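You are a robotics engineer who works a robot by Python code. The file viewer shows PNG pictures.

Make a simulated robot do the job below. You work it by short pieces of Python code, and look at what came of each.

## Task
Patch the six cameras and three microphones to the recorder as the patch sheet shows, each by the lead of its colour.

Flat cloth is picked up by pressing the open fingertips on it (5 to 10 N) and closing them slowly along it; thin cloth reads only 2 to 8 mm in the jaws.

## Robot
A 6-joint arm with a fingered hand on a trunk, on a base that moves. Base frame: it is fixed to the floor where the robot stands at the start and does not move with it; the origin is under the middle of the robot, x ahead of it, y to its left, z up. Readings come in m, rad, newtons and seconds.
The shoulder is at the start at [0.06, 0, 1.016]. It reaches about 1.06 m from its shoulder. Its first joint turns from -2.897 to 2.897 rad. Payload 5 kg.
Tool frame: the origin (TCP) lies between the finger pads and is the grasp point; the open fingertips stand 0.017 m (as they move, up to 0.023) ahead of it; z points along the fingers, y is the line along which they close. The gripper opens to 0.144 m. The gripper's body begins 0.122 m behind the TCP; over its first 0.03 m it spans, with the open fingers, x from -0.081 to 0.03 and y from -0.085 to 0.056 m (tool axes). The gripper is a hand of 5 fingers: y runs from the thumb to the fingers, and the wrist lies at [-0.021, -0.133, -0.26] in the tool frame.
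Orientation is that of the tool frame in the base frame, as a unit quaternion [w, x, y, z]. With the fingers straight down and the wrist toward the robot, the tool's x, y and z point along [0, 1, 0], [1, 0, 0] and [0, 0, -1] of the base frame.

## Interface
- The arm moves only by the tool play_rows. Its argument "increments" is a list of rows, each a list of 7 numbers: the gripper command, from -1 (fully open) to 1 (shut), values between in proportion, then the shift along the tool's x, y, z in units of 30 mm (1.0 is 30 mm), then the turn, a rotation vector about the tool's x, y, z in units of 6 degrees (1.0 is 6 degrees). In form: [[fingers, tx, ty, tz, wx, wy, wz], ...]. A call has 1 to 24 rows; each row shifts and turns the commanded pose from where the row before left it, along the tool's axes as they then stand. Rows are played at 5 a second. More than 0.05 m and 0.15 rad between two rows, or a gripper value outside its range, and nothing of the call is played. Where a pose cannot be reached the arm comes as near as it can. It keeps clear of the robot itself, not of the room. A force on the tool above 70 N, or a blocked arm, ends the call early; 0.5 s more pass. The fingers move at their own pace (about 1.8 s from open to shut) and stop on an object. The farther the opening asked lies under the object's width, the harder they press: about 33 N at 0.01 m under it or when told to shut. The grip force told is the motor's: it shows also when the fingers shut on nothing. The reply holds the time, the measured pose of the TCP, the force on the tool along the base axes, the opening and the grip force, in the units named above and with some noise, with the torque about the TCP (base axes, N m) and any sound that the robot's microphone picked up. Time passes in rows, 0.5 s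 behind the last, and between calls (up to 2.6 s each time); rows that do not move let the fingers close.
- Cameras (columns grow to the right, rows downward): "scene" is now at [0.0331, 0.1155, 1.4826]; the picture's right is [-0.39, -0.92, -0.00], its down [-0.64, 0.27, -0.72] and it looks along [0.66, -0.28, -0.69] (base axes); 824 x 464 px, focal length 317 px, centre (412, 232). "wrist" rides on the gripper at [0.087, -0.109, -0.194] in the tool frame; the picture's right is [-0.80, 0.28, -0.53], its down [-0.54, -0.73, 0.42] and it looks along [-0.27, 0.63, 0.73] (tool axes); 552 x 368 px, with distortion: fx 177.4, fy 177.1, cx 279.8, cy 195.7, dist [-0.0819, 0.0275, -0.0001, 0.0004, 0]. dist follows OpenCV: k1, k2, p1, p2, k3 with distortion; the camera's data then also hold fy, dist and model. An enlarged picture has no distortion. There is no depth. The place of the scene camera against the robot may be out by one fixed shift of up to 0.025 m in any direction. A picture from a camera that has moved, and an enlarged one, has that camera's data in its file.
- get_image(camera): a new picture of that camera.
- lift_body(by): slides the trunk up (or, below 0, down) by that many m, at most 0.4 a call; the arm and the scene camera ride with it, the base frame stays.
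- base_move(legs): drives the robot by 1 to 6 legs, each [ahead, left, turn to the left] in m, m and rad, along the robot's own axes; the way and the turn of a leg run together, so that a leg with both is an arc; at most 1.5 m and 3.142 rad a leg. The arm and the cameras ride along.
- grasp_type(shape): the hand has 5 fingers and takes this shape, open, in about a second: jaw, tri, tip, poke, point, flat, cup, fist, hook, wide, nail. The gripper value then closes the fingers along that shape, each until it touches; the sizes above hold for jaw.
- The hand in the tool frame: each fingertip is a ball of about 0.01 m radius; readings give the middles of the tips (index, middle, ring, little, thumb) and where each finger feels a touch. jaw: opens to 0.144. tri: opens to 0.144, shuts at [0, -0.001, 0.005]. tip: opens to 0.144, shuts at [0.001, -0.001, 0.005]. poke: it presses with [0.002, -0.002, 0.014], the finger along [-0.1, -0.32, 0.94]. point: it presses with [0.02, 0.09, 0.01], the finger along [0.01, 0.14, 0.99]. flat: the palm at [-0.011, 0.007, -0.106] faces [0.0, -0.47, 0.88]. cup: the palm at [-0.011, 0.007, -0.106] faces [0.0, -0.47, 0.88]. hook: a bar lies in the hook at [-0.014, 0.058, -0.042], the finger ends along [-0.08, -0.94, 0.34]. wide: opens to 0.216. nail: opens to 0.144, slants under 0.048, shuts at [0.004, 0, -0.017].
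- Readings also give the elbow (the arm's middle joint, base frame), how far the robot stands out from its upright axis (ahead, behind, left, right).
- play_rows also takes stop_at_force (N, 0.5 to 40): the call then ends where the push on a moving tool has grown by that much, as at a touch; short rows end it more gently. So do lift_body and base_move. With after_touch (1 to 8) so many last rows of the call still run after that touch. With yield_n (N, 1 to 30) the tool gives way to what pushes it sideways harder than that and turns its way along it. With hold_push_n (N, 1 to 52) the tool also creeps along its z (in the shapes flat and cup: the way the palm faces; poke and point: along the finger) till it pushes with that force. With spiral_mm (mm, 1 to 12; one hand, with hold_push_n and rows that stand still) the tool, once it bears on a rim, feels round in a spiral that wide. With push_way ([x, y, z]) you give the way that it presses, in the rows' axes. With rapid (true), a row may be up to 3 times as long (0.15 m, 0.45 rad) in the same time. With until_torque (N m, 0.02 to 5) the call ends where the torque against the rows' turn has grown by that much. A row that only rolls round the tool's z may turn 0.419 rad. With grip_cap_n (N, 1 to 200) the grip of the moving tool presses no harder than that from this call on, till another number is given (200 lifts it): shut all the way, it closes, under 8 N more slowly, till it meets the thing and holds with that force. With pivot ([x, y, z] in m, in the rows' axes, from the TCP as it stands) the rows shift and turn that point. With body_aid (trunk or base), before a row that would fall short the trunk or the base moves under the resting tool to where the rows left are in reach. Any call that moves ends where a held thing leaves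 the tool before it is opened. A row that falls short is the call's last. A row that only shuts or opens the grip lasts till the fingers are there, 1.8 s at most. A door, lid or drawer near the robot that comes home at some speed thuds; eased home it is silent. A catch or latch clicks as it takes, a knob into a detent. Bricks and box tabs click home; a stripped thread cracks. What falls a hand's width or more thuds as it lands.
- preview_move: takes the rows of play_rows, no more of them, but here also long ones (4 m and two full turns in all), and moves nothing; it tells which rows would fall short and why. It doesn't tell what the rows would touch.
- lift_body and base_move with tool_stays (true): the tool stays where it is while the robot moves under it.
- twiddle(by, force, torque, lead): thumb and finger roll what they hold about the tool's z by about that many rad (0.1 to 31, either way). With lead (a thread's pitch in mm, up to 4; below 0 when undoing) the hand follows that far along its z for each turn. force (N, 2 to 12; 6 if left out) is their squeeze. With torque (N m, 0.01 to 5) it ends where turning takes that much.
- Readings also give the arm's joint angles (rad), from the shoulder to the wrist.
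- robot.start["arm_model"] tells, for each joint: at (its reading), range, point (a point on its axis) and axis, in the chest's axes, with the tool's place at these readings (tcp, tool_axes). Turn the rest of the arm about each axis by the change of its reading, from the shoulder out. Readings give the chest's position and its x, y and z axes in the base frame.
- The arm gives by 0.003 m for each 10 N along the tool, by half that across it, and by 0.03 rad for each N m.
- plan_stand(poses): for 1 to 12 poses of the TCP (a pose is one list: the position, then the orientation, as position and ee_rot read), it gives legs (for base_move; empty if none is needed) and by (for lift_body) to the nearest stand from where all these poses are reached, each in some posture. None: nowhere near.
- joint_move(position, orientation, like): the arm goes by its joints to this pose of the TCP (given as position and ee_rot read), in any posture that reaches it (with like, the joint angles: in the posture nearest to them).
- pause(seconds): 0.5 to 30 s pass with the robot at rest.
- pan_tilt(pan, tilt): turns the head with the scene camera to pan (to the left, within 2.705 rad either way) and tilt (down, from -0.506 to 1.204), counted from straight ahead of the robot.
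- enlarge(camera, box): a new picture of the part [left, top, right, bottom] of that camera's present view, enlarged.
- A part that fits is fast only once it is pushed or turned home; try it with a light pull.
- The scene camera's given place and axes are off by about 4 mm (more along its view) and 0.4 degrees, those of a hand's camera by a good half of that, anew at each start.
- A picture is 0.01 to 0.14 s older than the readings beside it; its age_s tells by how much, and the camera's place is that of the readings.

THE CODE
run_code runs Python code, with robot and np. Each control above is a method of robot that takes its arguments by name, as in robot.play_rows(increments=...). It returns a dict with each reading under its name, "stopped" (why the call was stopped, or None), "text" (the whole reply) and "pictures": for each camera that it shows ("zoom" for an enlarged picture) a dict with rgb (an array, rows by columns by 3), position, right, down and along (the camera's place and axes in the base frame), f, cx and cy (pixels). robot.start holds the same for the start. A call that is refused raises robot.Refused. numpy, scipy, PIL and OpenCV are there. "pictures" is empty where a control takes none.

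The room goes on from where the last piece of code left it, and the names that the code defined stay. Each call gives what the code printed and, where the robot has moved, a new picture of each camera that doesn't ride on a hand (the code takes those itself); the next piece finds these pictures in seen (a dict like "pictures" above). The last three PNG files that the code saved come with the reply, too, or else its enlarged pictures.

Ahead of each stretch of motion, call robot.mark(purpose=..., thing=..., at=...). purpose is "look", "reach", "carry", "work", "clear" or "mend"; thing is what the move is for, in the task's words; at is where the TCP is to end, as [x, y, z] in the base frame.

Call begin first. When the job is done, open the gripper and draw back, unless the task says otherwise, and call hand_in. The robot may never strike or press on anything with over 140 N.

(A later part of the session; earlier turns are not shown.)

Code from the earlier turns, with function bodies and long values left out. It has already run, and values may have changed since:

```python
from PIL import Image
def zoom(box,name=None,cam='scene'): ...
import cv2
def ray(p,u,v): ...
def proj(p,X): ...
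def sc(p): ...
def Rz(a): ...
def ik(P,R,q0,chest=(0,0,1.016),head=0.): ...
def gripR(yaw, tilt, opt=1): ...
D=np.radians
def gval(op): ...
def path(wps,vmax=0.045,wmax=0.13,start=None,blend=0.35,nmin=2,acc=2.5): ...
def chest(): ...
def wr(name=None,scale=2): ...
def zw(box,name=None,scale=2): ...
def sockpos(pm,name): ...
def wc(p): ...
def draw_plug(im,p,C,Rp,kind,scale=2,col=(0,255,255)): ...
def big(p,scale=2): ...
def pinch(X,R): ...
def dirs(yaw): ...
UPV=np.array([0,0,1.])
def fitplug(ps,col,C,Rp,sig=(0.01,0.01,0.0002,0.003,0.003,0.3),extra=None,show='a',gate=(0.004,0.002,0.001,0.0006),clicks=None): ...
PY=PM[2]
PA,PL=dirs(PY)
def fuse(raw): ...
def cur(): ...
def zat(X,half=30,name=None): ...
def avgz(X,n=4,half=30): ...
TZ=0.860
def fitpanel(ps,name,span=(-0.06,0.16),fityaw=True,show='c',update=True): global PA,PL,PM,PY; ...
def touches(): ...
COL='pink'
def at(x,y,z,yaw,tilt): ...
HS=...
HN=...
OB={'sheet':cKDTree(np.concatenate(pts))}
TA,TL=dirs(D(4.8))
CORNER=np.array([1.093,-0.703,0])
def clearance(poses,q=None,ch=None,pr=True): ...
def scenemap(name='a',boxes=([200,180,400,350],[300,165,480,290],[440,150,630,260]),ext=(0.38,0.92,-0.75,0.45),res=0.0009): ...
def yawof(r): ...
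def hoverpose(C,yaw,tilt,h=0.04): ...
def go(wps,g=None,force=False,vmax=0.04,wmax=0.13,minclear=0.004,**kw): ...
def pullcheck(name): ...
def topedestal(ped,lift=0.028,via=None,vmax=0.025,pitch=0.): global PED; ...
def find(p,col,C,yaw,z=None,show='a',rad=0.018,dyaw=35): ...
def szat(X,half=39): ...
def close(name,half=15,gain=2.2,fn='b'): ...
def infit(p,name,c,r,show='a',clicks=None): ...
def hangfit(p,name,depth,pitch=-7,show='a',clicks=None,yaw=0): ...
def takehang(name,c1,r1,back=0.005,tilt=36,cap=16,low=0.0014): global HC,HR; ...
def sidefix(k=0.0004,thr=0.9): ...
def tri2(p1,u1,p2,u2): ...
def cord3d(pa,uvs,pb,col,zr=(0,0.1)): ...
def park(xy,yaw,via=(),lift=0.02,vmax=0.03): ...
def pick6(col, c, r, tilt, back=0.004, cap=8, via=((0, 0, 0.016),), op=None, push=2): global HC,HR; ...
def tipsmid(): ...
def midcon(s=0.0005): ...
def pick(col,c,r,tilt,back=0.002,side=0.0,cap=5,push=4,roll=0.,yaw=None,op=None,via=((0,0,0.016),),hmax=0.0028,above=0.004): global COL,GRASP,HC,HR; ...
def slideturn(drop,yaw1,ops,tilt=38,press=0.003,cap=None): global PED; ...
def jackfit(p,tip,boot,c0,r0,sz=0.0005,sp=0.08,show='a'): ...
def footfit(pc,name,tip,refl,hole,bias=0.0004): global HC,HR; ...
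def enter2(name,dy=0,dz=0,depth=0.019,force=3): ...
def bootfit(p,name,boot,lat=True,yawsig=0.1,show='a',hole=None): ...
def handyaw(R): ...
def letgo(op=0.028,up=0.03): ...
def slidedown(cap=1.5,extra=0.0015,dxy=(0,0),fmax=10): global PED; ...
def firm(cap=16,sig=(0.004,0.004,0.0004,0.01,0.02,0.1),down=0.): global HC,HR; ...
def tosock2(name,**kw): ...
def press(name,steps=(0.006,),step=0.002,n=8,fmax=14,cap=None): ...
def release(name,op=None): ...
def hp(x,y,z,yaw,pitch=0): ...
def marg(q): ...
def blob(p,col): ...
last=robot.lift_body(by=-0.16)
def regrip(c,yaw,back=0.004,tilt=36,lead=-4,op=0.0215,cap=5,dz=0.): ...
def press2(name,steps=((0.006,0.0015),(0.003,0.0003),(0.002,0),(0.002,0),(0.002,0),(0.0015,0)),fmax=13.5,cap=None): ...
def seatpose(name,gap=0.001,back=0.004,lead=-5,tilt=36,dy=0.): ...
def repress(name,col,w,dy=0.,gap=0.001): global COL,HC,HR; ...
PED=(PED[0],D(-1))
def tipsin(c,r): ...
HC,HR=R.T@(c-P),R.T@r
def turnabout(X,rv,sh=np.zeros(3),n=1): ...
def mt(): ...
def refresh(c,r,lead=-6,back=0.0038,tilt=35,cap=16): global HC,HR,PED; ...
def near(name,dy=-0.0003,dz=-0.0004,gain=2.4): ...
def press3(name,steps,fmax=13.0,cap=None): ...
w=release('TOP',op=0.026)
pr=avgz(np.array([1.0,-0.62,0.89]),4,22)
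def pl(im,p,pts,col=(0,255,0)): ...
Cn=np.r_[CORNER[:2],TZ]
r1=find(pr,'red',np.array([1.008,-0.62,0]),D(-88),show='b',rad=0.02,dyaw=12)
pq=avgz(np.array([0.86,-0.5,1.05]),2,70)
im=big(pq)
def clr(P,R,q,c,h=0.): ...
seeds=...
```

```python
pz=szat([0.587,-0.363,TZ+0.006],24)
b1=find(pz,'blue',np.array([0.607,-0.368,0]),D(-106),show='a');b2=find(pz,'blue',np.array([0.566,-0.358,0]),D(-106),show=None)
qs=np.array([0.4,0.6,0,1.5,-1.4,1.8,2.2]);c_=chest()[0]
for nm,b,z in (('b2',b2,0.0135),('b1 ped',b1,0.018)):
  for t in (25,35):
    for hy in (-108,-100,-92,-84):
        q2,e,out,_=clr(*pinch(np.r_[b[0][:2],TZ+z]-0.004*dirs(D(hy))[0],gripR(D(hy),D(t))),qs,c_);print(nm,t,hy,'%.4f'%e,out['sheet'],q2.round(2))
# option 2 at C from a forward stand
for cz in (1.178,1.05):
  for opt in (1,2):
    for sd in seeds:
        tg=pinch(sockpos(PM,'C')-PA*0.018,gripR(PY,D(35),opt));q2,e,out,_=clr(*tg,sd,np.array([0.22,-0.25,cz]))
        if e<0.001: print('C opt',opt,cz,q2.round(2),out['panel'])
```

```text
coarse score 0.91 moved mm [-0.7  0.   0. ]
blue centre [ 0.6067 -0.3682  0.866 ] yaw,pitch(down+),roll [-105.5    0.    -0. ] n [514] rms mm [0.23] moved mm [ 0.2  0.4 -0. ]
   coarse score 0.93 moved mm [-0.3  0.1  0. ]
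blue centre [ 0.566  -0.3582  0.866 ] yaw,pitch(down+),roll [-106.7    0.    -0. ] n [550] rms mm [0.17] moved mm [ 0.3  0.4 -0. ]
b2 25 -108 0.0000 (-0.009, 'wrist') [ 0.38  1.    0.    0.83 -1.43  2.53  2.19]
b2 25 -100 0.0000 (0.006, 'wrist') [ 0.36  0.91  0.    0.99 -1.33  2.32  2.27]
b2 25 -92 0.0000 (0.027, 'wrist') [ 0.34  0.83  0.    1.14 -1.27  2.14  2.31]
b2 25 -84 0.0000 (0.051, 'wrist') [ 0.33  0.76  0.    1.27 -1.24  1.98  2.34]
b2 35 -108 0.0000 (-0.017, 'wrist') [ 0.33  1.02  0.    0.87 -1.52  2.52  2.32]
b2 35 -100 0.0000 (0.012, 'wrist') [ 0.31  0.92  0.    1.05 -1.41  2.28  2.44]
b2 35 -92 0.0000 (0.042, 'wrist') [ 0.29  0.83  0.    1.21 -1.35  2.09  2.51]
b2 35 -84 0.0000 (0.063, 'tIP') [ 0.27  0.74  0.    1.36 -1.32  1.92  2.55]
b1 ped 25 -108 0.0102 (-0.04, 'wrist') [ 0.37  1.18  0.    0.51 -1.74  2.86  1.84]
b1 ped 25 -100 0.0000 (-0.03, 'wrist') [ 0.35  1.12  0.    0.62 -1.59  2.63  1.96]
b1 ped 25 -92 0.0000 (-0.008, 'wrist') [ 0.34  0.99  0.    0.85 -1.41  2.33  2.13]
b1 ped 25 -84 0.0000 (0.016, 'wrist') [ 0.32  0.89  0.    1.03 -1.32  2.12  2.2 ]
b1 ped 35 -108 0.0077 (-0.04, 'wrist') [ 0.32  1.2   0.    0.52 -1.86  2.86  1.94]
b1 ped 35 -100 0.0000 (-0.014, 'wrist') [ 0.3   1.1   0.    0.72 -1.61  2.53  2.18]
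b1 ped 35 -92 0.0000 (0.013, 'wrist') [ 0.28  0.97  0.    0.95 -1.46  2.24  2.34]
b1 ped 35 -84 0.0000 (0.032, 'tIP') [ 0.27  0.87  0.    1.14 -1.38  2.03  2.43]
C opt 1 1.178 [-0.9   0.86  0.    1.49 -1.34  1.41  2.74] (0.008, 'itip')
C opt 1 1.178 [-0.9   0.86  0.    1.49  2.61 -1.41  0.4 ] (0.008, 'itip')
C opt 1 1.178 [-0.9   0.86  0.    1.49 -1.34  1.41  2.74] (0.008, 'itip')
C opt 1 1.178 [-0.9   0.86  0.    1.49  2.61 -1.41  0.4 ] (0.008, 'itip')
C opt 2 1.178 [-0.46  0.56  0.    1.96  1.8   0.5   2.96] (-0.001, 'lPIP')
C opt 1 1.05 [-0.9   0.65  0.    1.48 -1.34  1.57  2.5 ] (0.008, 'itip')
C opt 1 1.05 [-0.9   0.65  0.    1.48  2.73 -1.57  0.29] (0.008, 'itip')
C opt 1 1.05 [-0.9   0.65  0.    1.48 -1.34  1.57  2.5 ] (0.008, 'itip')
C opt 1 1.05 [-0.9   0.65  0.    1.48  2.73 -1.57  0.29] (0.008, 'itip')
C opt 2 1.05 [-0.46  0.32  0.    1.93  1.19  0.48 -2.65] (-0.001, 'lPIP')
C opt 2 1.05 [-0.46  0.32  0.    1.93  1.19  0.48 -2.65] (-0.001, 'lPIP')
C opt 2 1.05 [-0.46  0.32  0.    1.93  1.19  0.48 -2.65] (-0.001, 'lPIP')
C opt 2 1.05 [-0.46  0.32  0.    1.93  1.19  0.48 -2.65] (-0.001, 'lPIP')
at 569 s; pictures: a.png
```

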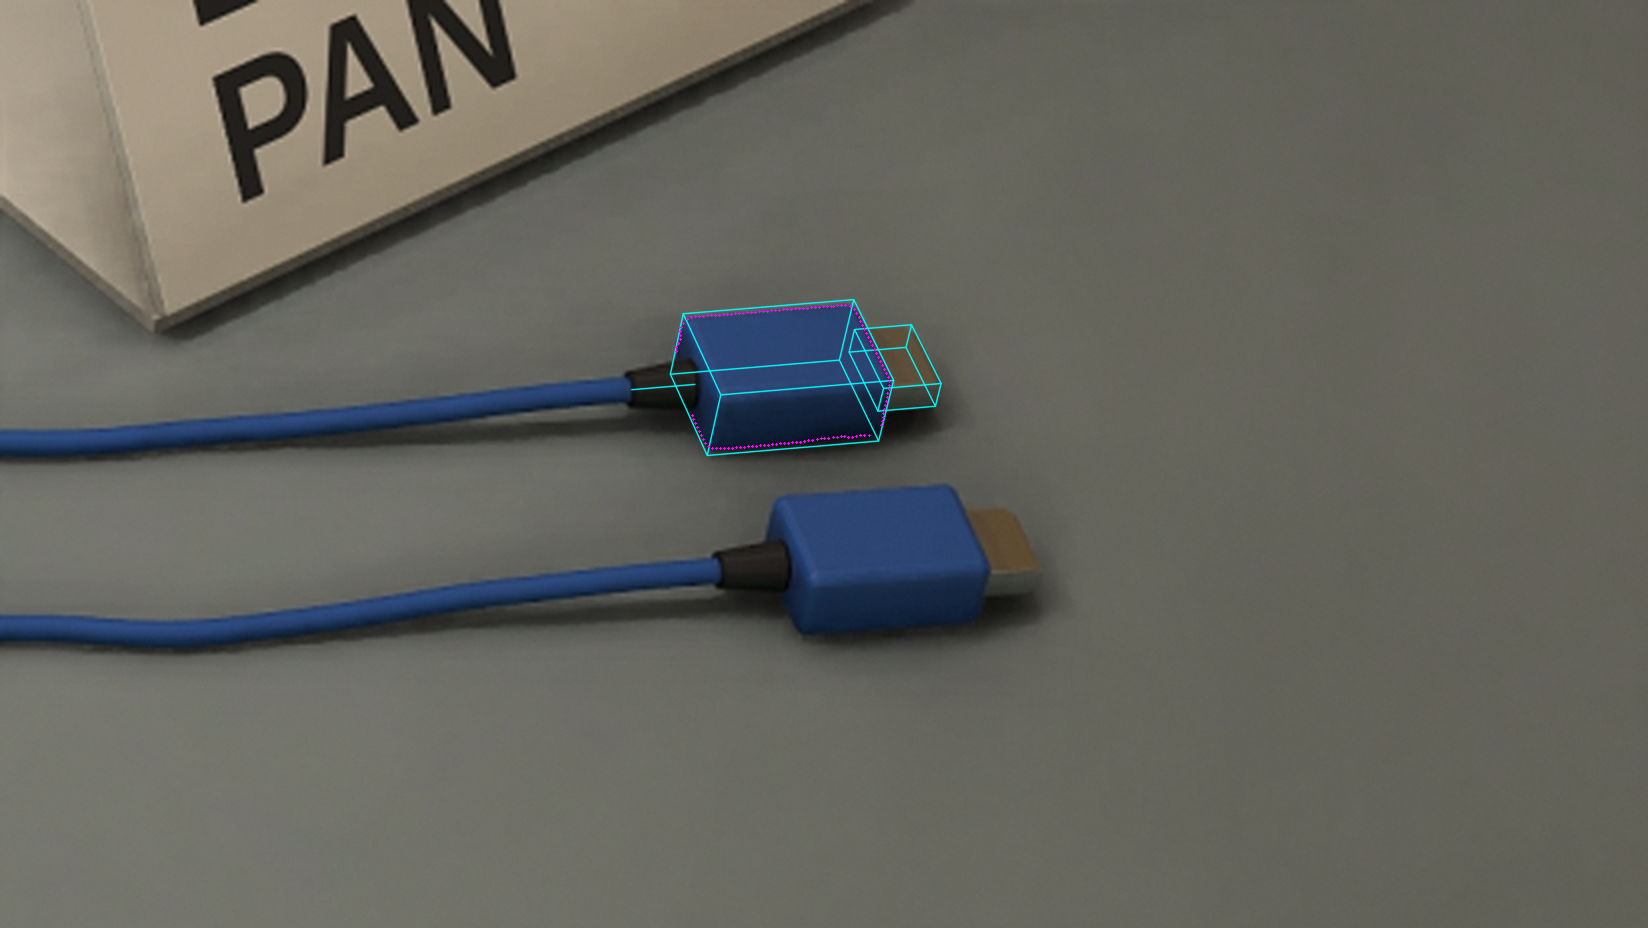

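```python
HS[-2,3]=0.064
hv=hoverpose(b2[0],D(-96),D(35),0.035)
wps=[w,at(0.77,-0.04,1.09,-10,33),at(0.64,-0.17,1.06,-48,33),at(0.575,-0.30,0.97,-85,35),hv]
ps_=path(wps,vmax=0.042);print(len(ps_));b,e,q=clearance(ps_)
robot.mark(purpose='reach',thing='blue plug on the table',at=list(map(float,hv[0])))
r=go(wps,g=gval(0.025),vmax=0.042,minclear=0.008)
robot.get_image(camera='wrist');p=zat((b1[0]+b2[0])/2,45)
b2=find(p,'blue',b2[0],yawof(b2[1]),show='a',rad=0.008,dyaw=8)
ps=scenemap('c');wr('b')
```

```text
17
ikerr 0.0000 maxdj 0.10 q [ 0.27  0.86  0.    1.06 -1.45  2.31  2.37] j2min 0.37 {'sheet': (0.036, 'wrist', 16), 'panel': (0.011, 'ttip', 0), 'table': (0.053, 'iDIP', 16)}
ikerr 0.0000 maxdj 0.10 q [ 0.27  0.86  0.    1.06 -1.45  2.31  2.37] j2min 0.37 {'sheet': (0.036, 'wrist', 16), 'panel': (0.011, 'ttip', 0), 'table': (0.053, 'iDIP', 16)}
t 573.4 | position [0.5737, -0.3347, 0.9092] | ee_rot [-0.223, -0.634, 0.713, -0.2] | ft_force [0.1, -0.2, -0.3] | ft_torque [-0.02, -0.02, -0.01] | opening 0.0256 | finger_force 0.1 | joint angles [0.272, 0.848, 0.0, 1.086, -1.442, 2.307, 2.384]
   > joints allow a turn about the tool's z of: [0.698, -2.967]
   tips [0.0005, 0.0224, 0.0069] [-0.0006, -0.0242, 0.0043] stopped: None
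   coarse score 0.61 moved mm [-0.2 -1.2  0. ]
blue centre [ 0.5654 -0.3592  0.866 ] yaw,pitch(down+),roll [-106.7   -0.     0. ] n [171] rms mm [0.1] moved mm [-0.1 -0.5 -0. ]
at 573 s; pictures: scene, a.png, c.png, b.png
```

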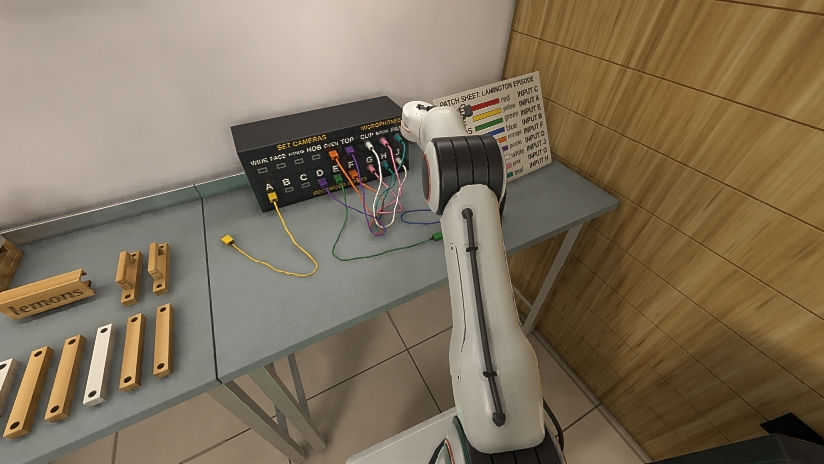

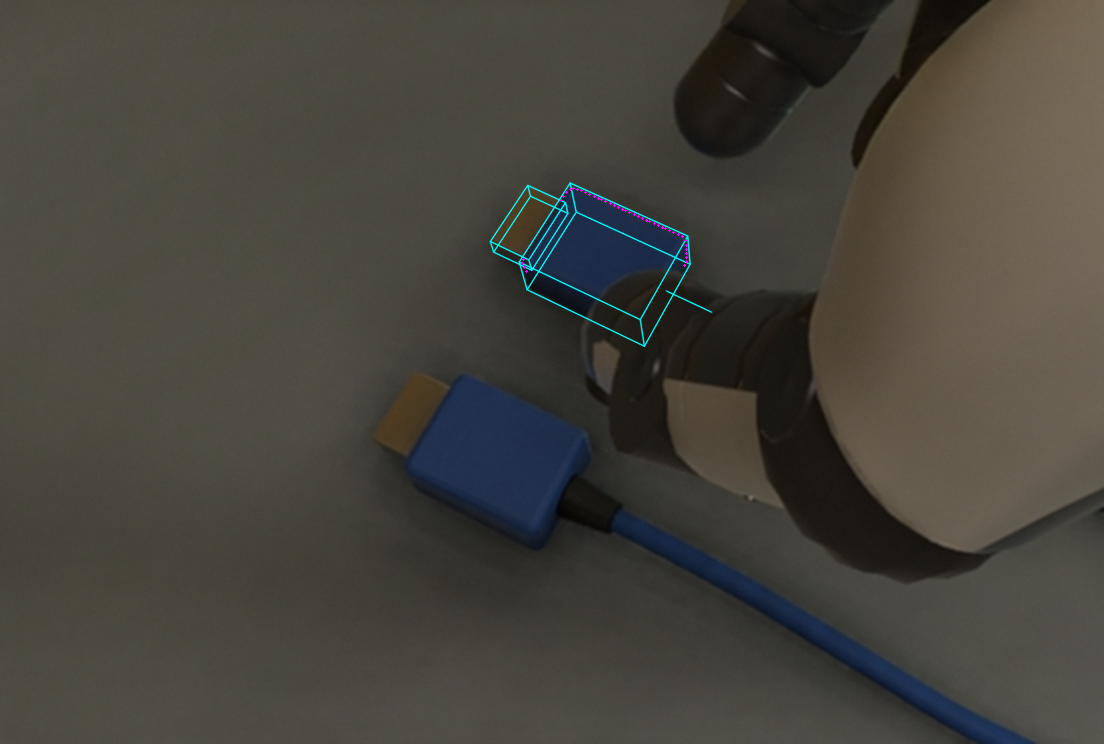

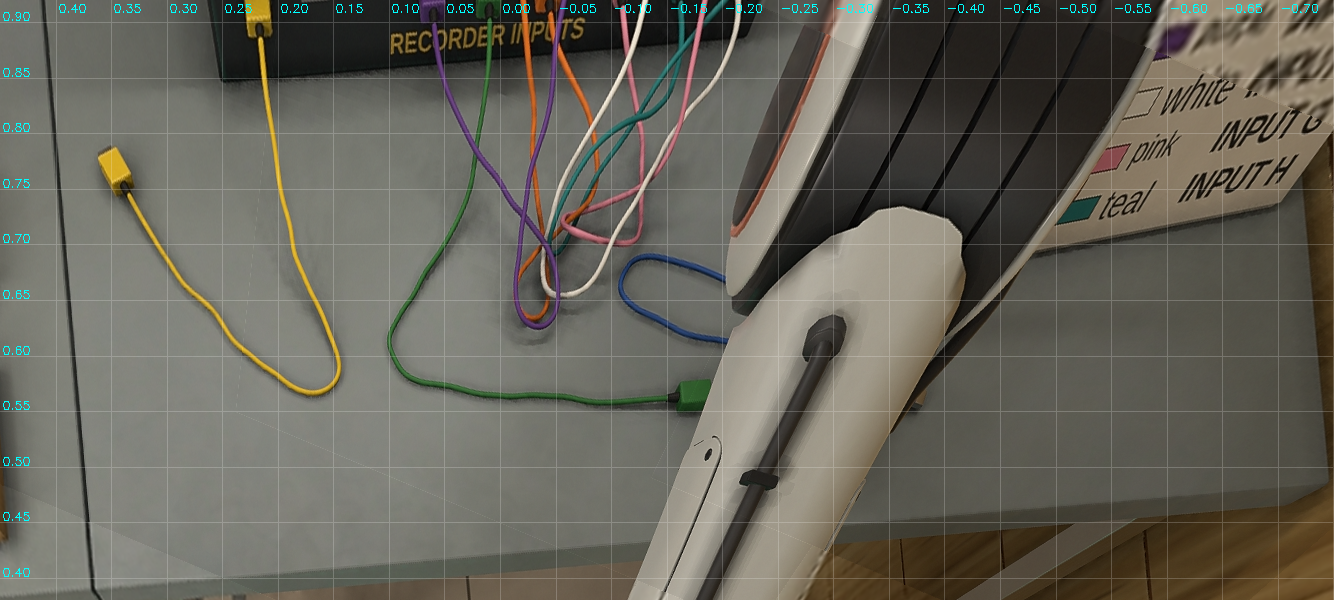

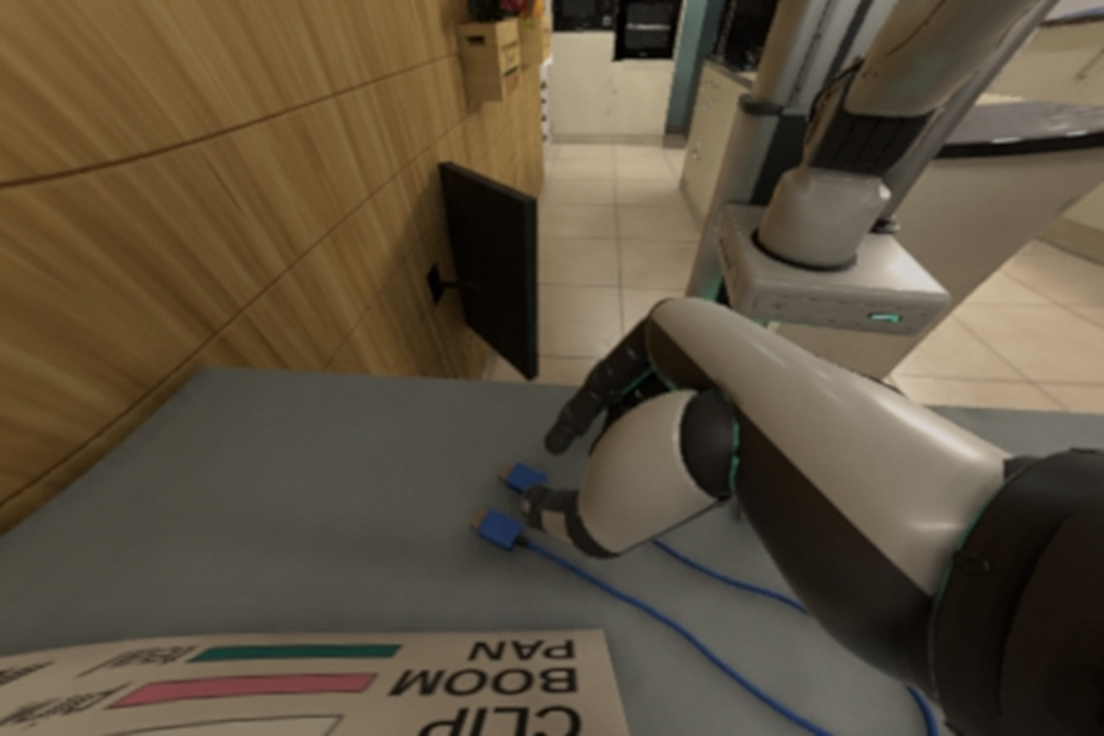

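```python
pa_=wc(fuse(zw([330,60,510,180],None)));Image.fromarray(big(pa_)).save('a.png')
pb_=sc(zoom([320,340,540,464]));Image.fromarray(big(pb_)).save('b.png')
pz=szat([0.562,-0.175,TZ+0.006],20);g2=find(pz,'green',np.array([0.562,-0.175,0]),D(-92),show='c')
```

```text
coarse score 0.81 moved mm [0.5 2.1 0. ]
green centre [ 0.5627 -0.1731  0.866 ] yaw,pitch(down+),roll [-85.3  -0.   -0. ] n [510] rms mm [0.13] moved mm [ 0.2  0.2 -0. ]
at 573 s; pictures: a.png, b.png, c.png
```

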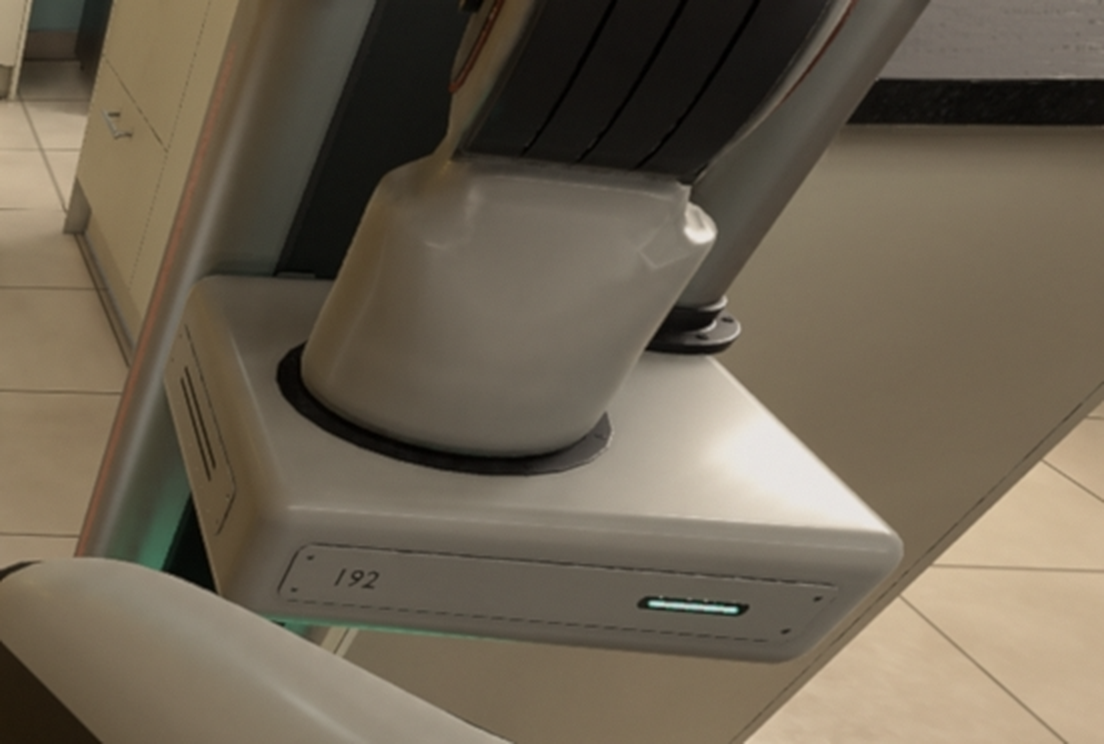

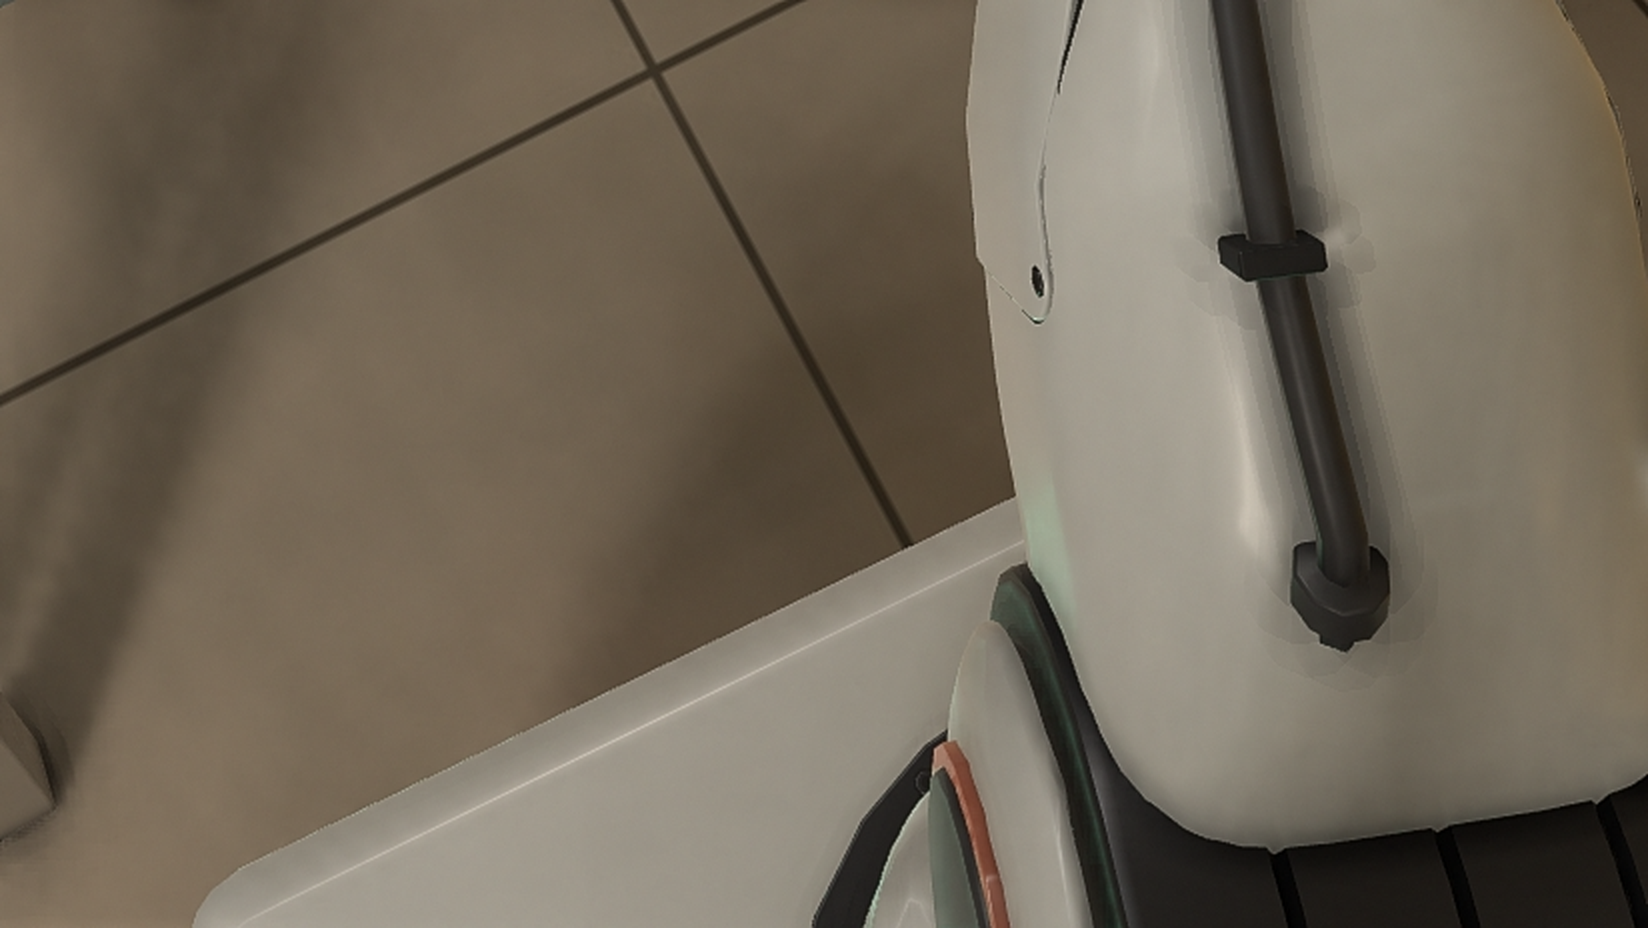

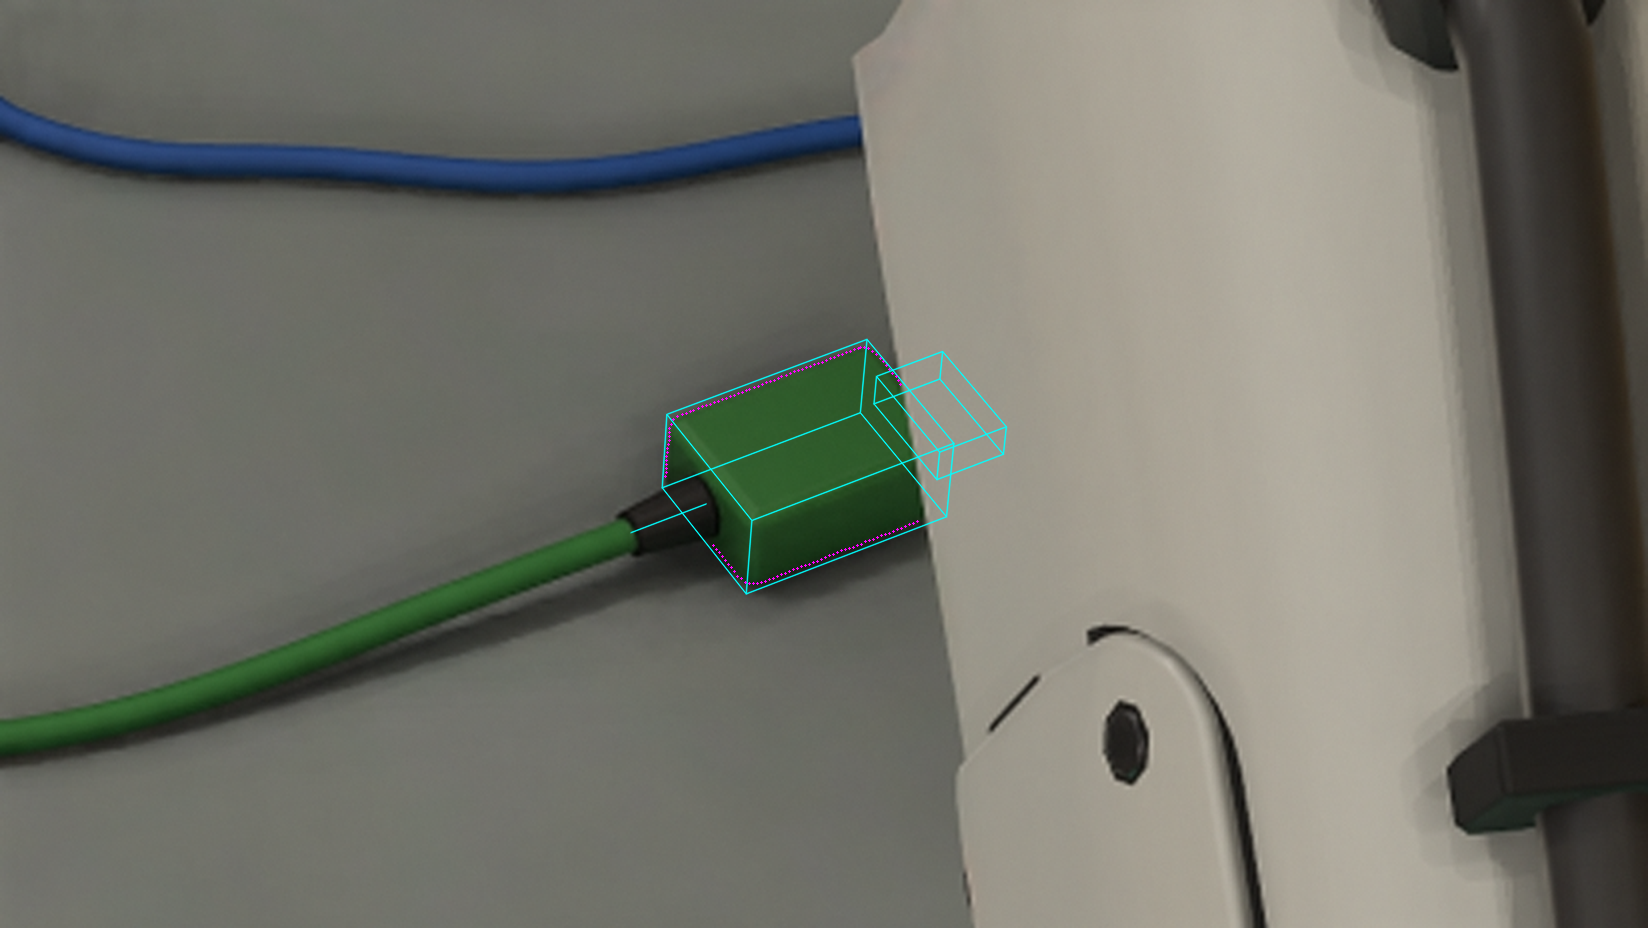

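```python
X,err=tri2(pa_,(897,538),pb_,(208,893));print('platform corner',X.round(3),err)
for uv in [(283,512),(897,538),(785,660),(235,605)]:
    o,d=ray(pa_,uv[0]/2,uv[1]/2);print((o+d*(X[0]-o[0])/d[0]).round(3))
pick('blue',b2[0],b2[1],D(35),back=0.0035,side=-0.0008,cap=6,op=0.024,yaw=D(-97))
P,R=cur();print(np.degrees(yawof(R@HR)))
```

```text
platform corner [0.179 0.175 0.84 ] 0.006445807326705505
[ 0.179 -0.102  0.83 ]
[0.179 0.17  0.841]
[0.179 0.174 0.767]
[ 0.179 -0.104  0.772]
ikerr 0.0000 maxdj 0.03 q [ 0.3   0.87  0.    1.12 -1.39  2.21  2.47] j2min 0.85 {'sheet': (0.022, 'wrist', 3), 'table': (0.024, 'iDIP', 3)}
   tips [[0.54, -0.3519, 0.8724], [0.5848, -0.3563, 0.8741]] touch [(4, [0.587, -0.3563, 0.8603])]
   pinch height 0.0144 xy error [-1.8  1.1]
   tips [[0.5451, -0.3536, 0.8734], [0.5825, -0.356, 0.8757]] touch [(0, [0.5521, -0.3555, 0.8719]), (4, [0.5762, -0.355, 0.8698])]
   grip 5.7 [0.0009, 0.0184, 0.0065] [0.0006, -0.019, 0.0036]
blue centre [ 0.5624 -0.3587  0.8661] yaw,pitch(down+),roll [-104.9    0.     0. ] n [254] rms mm [0.23] moved mm [ 0.4 -2.9  0.1]
   tips mid in plug [-4.6  0.2  7.6]
-104.92306668958015
at 577 s; pictures: scene, a.png
```

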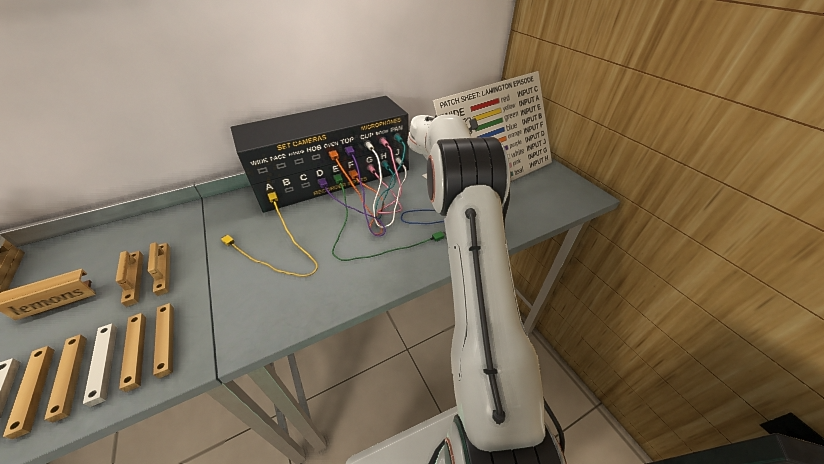

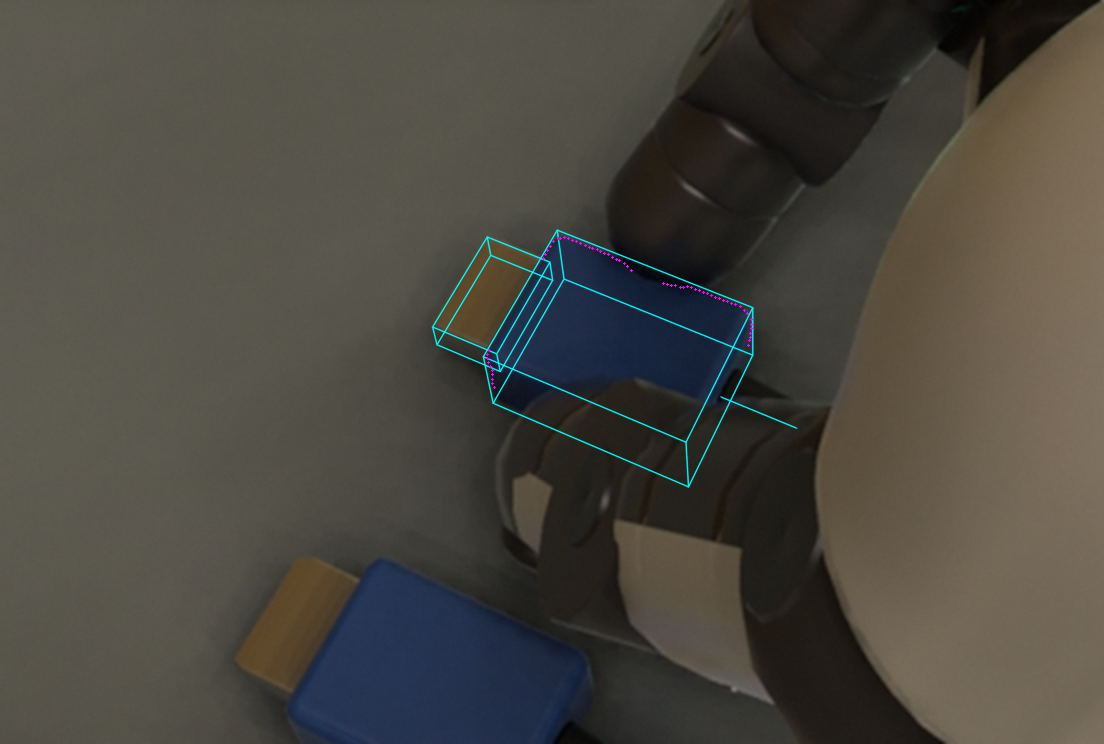

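```python
p=topedestal(g2,lift=0.03,via=[hp(0.555,-0.30,0.96,-96),hp(0.556,-0.20,0.96,-87)],vmax=0.024)
wr('b')
```

```text
ikerr 0.0000 maxdj 0.06 q [-0.04  0.59  0.    1.57 -1.25  1.99  2.68] j2min 0.51 {'sheet': (0.026, 'wrist', 0), 'table': (0.028, 'iDIP', 0)}
t 580.8 | position [0.5621, -0.1635, 0.8945] | ee_rot [0.19, 0.744, -0.597, 0.233] | ft_force [-0.3, -0.9, -0.8] | ft_torque [0.04, 0.01, 0.02] | opening 0.0149 | finger_force 3.2 | joint angles [-0.045, 0.6, 0.0, 1.553, -1.26, 2.019, 2.669]
   > touch: [[0.0016, 0.0113, 0.0088], -, -, -, [-0.0023, -0.0102, 0.0066]]
   > joints allow a turn about the tool's z of: [0.349, -3.142]
   tips [0.0009, 0.0184, 0.0065] [0.0006, -0.019, 0.0036] stopped: None
   tips [[0.5451, -0.1718, 0.8898], [0.5812, -0.1619, 0.8918]] touch [(0, [0.5524, -0.1721, 0.8883]), (4, [0.5724, -0.1632, 0.8877])]
   over pedestal by mm [0.3 1.6 4.4]
at 581 s; pictures: scene, a.png, b.png
```

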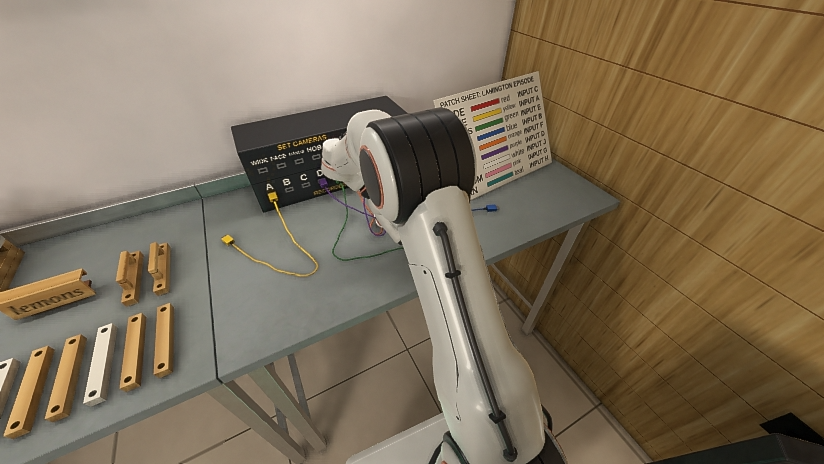

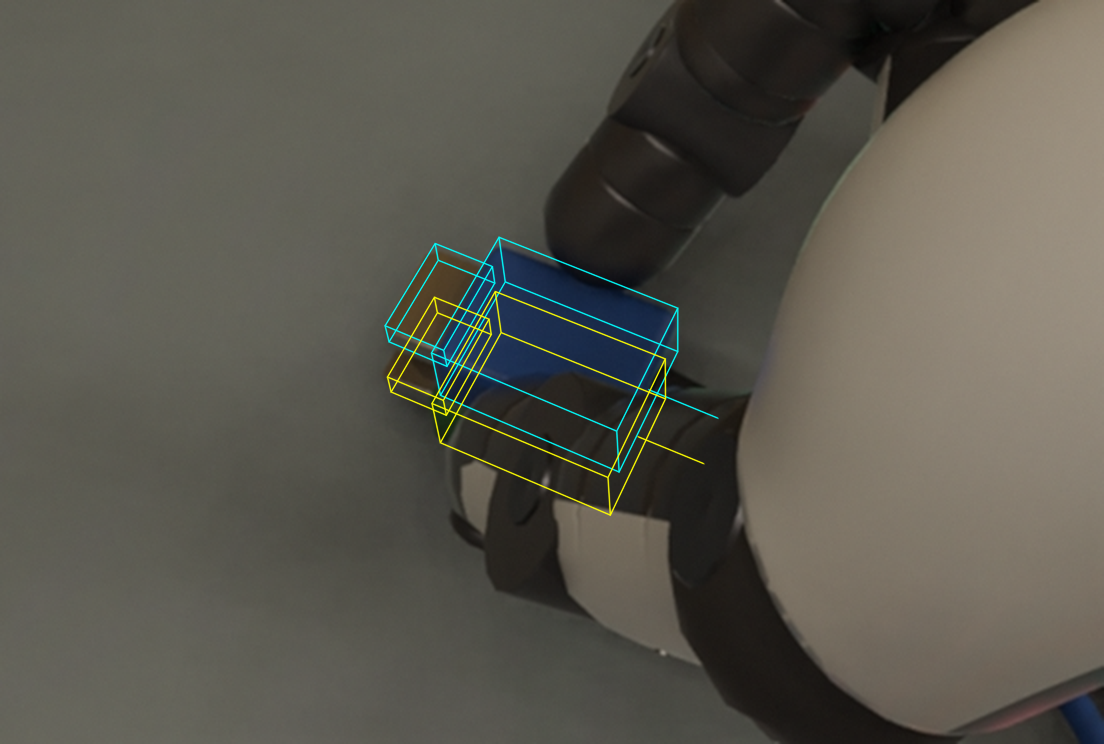

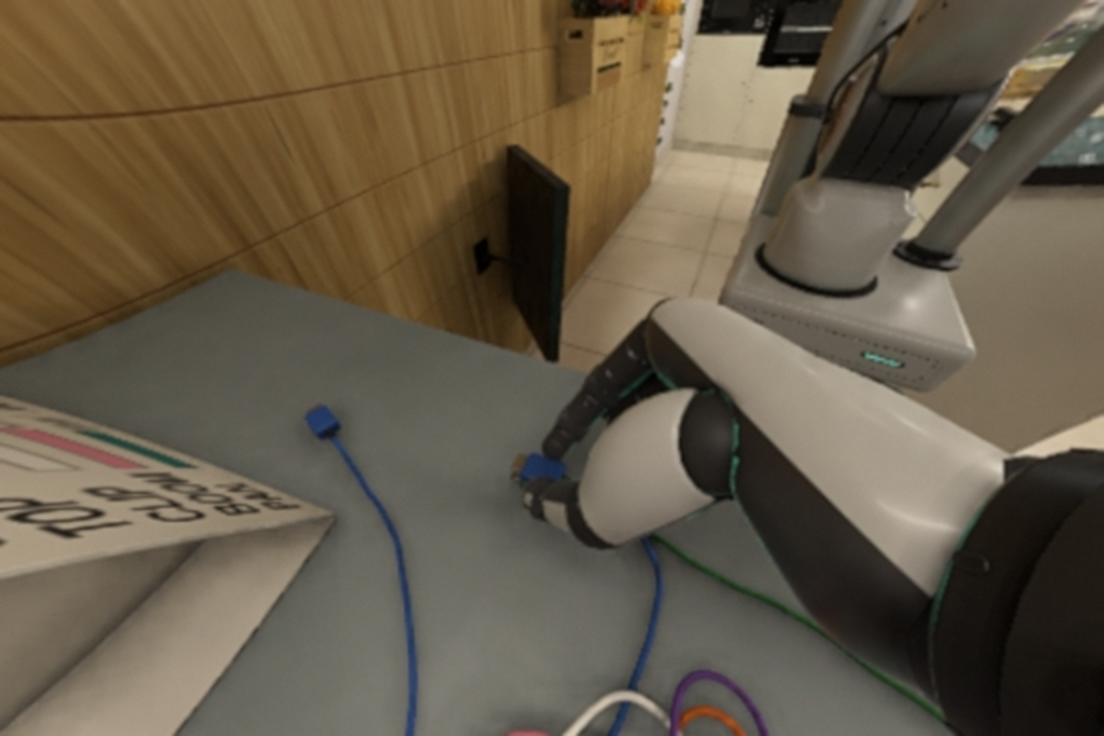

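```python
def slidefit(dxy=(0.0005,0),extra=0.0012):
    h=slidedown(cap=1.5,extra=extra,dxy=dxy);print(last['fingertips'][0],last['fingertips'][4],last['opening'])
    robot.get_image(camera='wrist');p=zat(PED[0]+0.006*dirs(PED[1])[0],28);P,R=cur();m=tipsmid();y=yawof(R@HR)
    c,r=fitplug(p,COL,np.r_[(m+0.004*dirs(y)[0])[:2],PED[0][2]],Rz(y),sig=(0.004,0.003,0.0004,0.03,0.03,0.1),extra=midcon(0.001),gate=(0.003,0.0015,0.0007),show='a');tipsin(c,r);return c,r
c,r=slidefit(dxy=(0.0008,-0.0005))
c,r=refresh(c,r,lead=-7)
```

```text
tips [[0.5426, -0.1736, 0.8745], [0.5794, -0.1647, 0.8758]] touch [(0, [0.5508, -0.1725, 0.875]), (4, [0.5698, -0.1653, 0.8738])]
   stopped False F [1.1, -0.1, 1.4] grip 1.6 tips above axis mm -2.8
[0.0009, 0.0184, 0.0065] [0.0011, -0.0195, 0.0049] 0.0151
blue centre [ 0.5614 -0.1743  0.8778] yaw,pitch(down+),roll [-78.8  -1.3   0.8] n [571] rms mm [0.38] moved mm [ 0.5 -0.3 -0.2]
   tips in plug (index, thumb) [[-3.7, -18.1, -2.9], [-5.3, 19.8, -2.1]] grip 1.6
ikerr 0.0000 maxdj 0.07 q [-0.01  0.68  0.    1.46 -1.24  2.1   2.69] j2min 0.65 {'table': (0.023, 'iDIP', 0)}
   tips [[0.5423, -0.1724, 0.8789], [0.5809, -0.1681, 0.879]] touch [(0, [0.5493, -0.1747, 0.8776]), (4, [0.5721, -0.1687, 0.8782])]
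   F [-0.2, 0.6, 0.6] grip 6.1 [0.001, 0.0187, 0.0043] [0.0, -0.0201, 0.0034]
blue centre [ 0.5577 -0.1803  0.8781] yaw,pitch(down+),roll [-104.7   -0.6    0.4] n [448] rms mm [0.09] moved mm [ 5.1 -4.8  0.3]
   tips in plug (index, thumb) [[-4.2, -16.9, 0.9], [-18.2, 19.3, 0.9]] grip 6.1
at 585 s; pictures: scene, a.png, b.png
```

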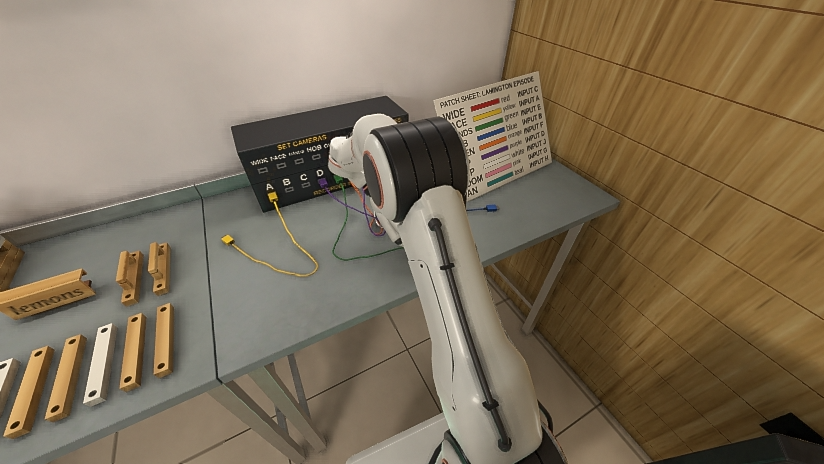

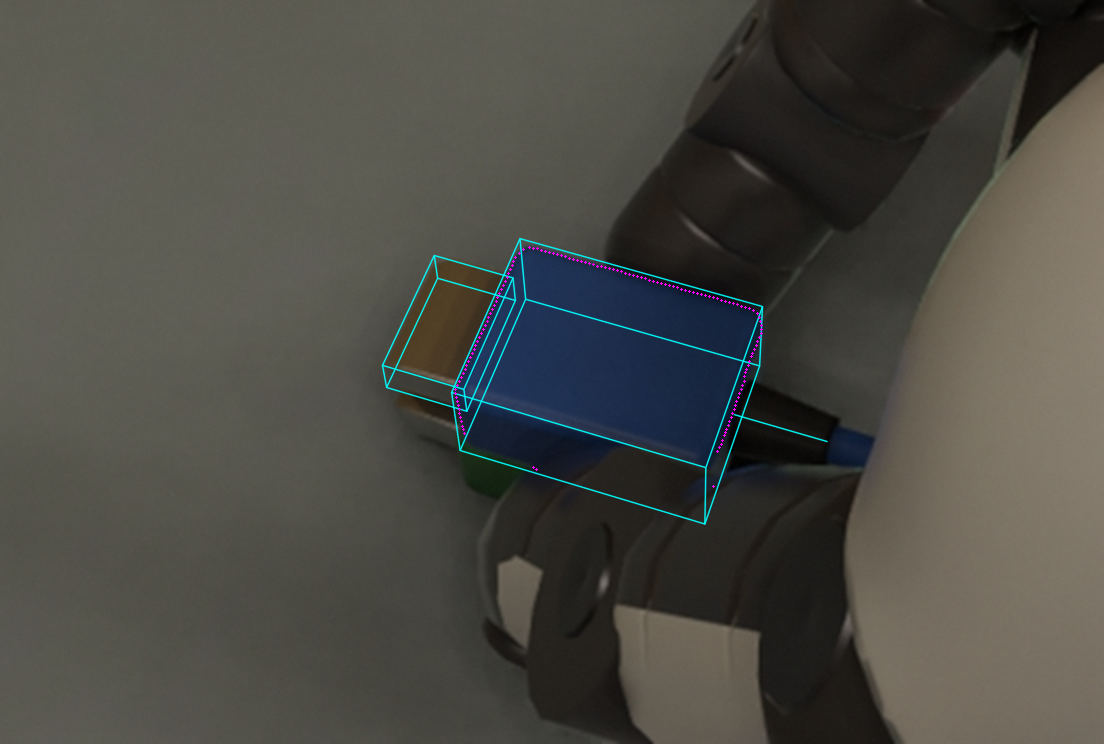

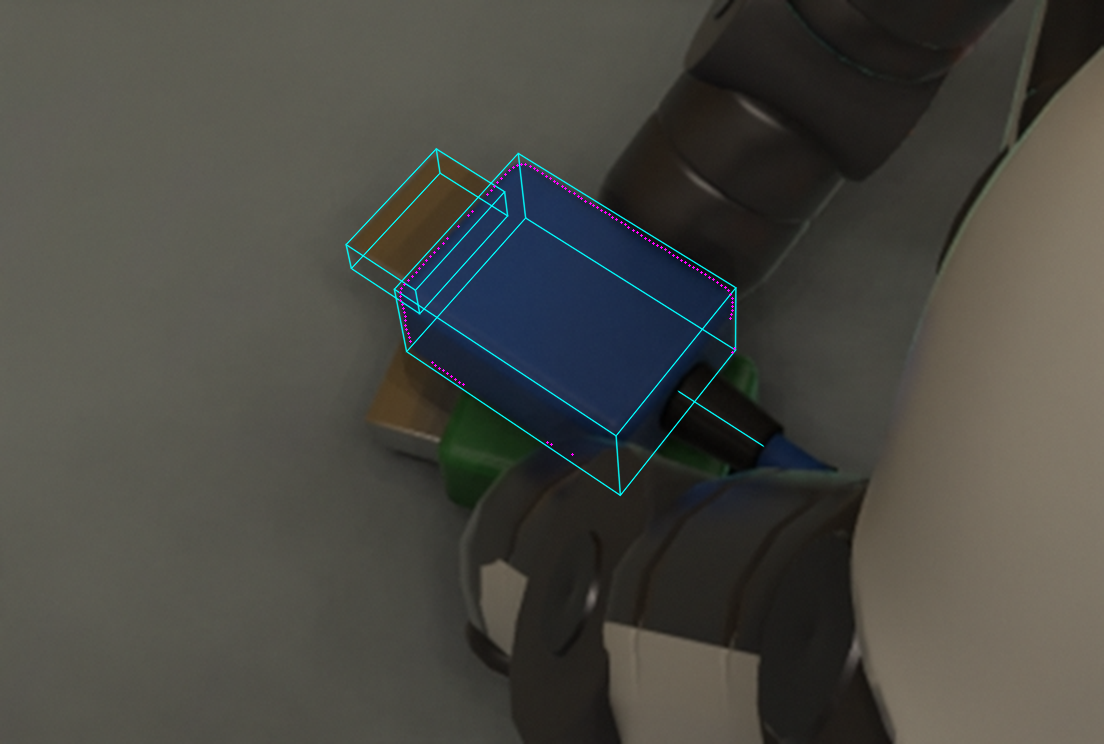

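```python
cb=np.array([0.5574,-0.181,0.8782])
for hy in (-104,-108,-112):
  for t in (35,30):
    print(hy,t,end=' ');clearance([pinch(cb-0.003*dirs(D(hy))[0]+0.001*UPV,gripR(D(hy),D(t)))])
touches();wr('a')
```

```text
-104 35 ikerr 0.0000 maxdj 0.00 q [ 0.07  0.81  0.    1.23 -1.29  2.41  2.64] j2min 0.81 {'table': (0.025, 'iDIP', 0)}
-104 30 ikerr 0.0000 maxdj 0.00 q [ 0.1   0.79  0.    1.23 -1.22  2.37  2.61] j2min 0.79 {'table': (0.026, 'iDIP', 0)}
-108 35 ikerr 0.0000 maxdj 0.00 q [ 0.09  0.84  0.    1.17 -1.31  2.48  2.63] j2min 0.84 {'table': (0.025, 'iDIP', 0)}
-108 30 ikerr 0.0000 maxdj 0.00 q [ 0.11  0.82  0.    1.18 -1.23  2.44  2.6 ] j2min 0.82 {'table': (0.026, 'iDIP', 0)}
-112 35 ikerr 0.0000 maxdj 0.00 q [ 0.1   0.87  0.    1.12 -1.33  2.56  2.61] j2min 0.87 {'table': (0.025, 'iDIP', 0)}
-112 30 ikerr 0.0000 maxdj 0.00 q [ 0.13  0.84  0.    1.14 -1.24  2.5   2.59] j2min 0.84 {'table': (0.026, 'iDIP', 0)}
   tips [[0.5423, -0.1719, 0.8788], [0.5809, -0.1675, 0.8789]] touch [(0, [0.5493, -0.1742, 0.8775]), (4, [0.5721, -0.1681, 0.8782])]
at 585 s; pictures: a.png
```

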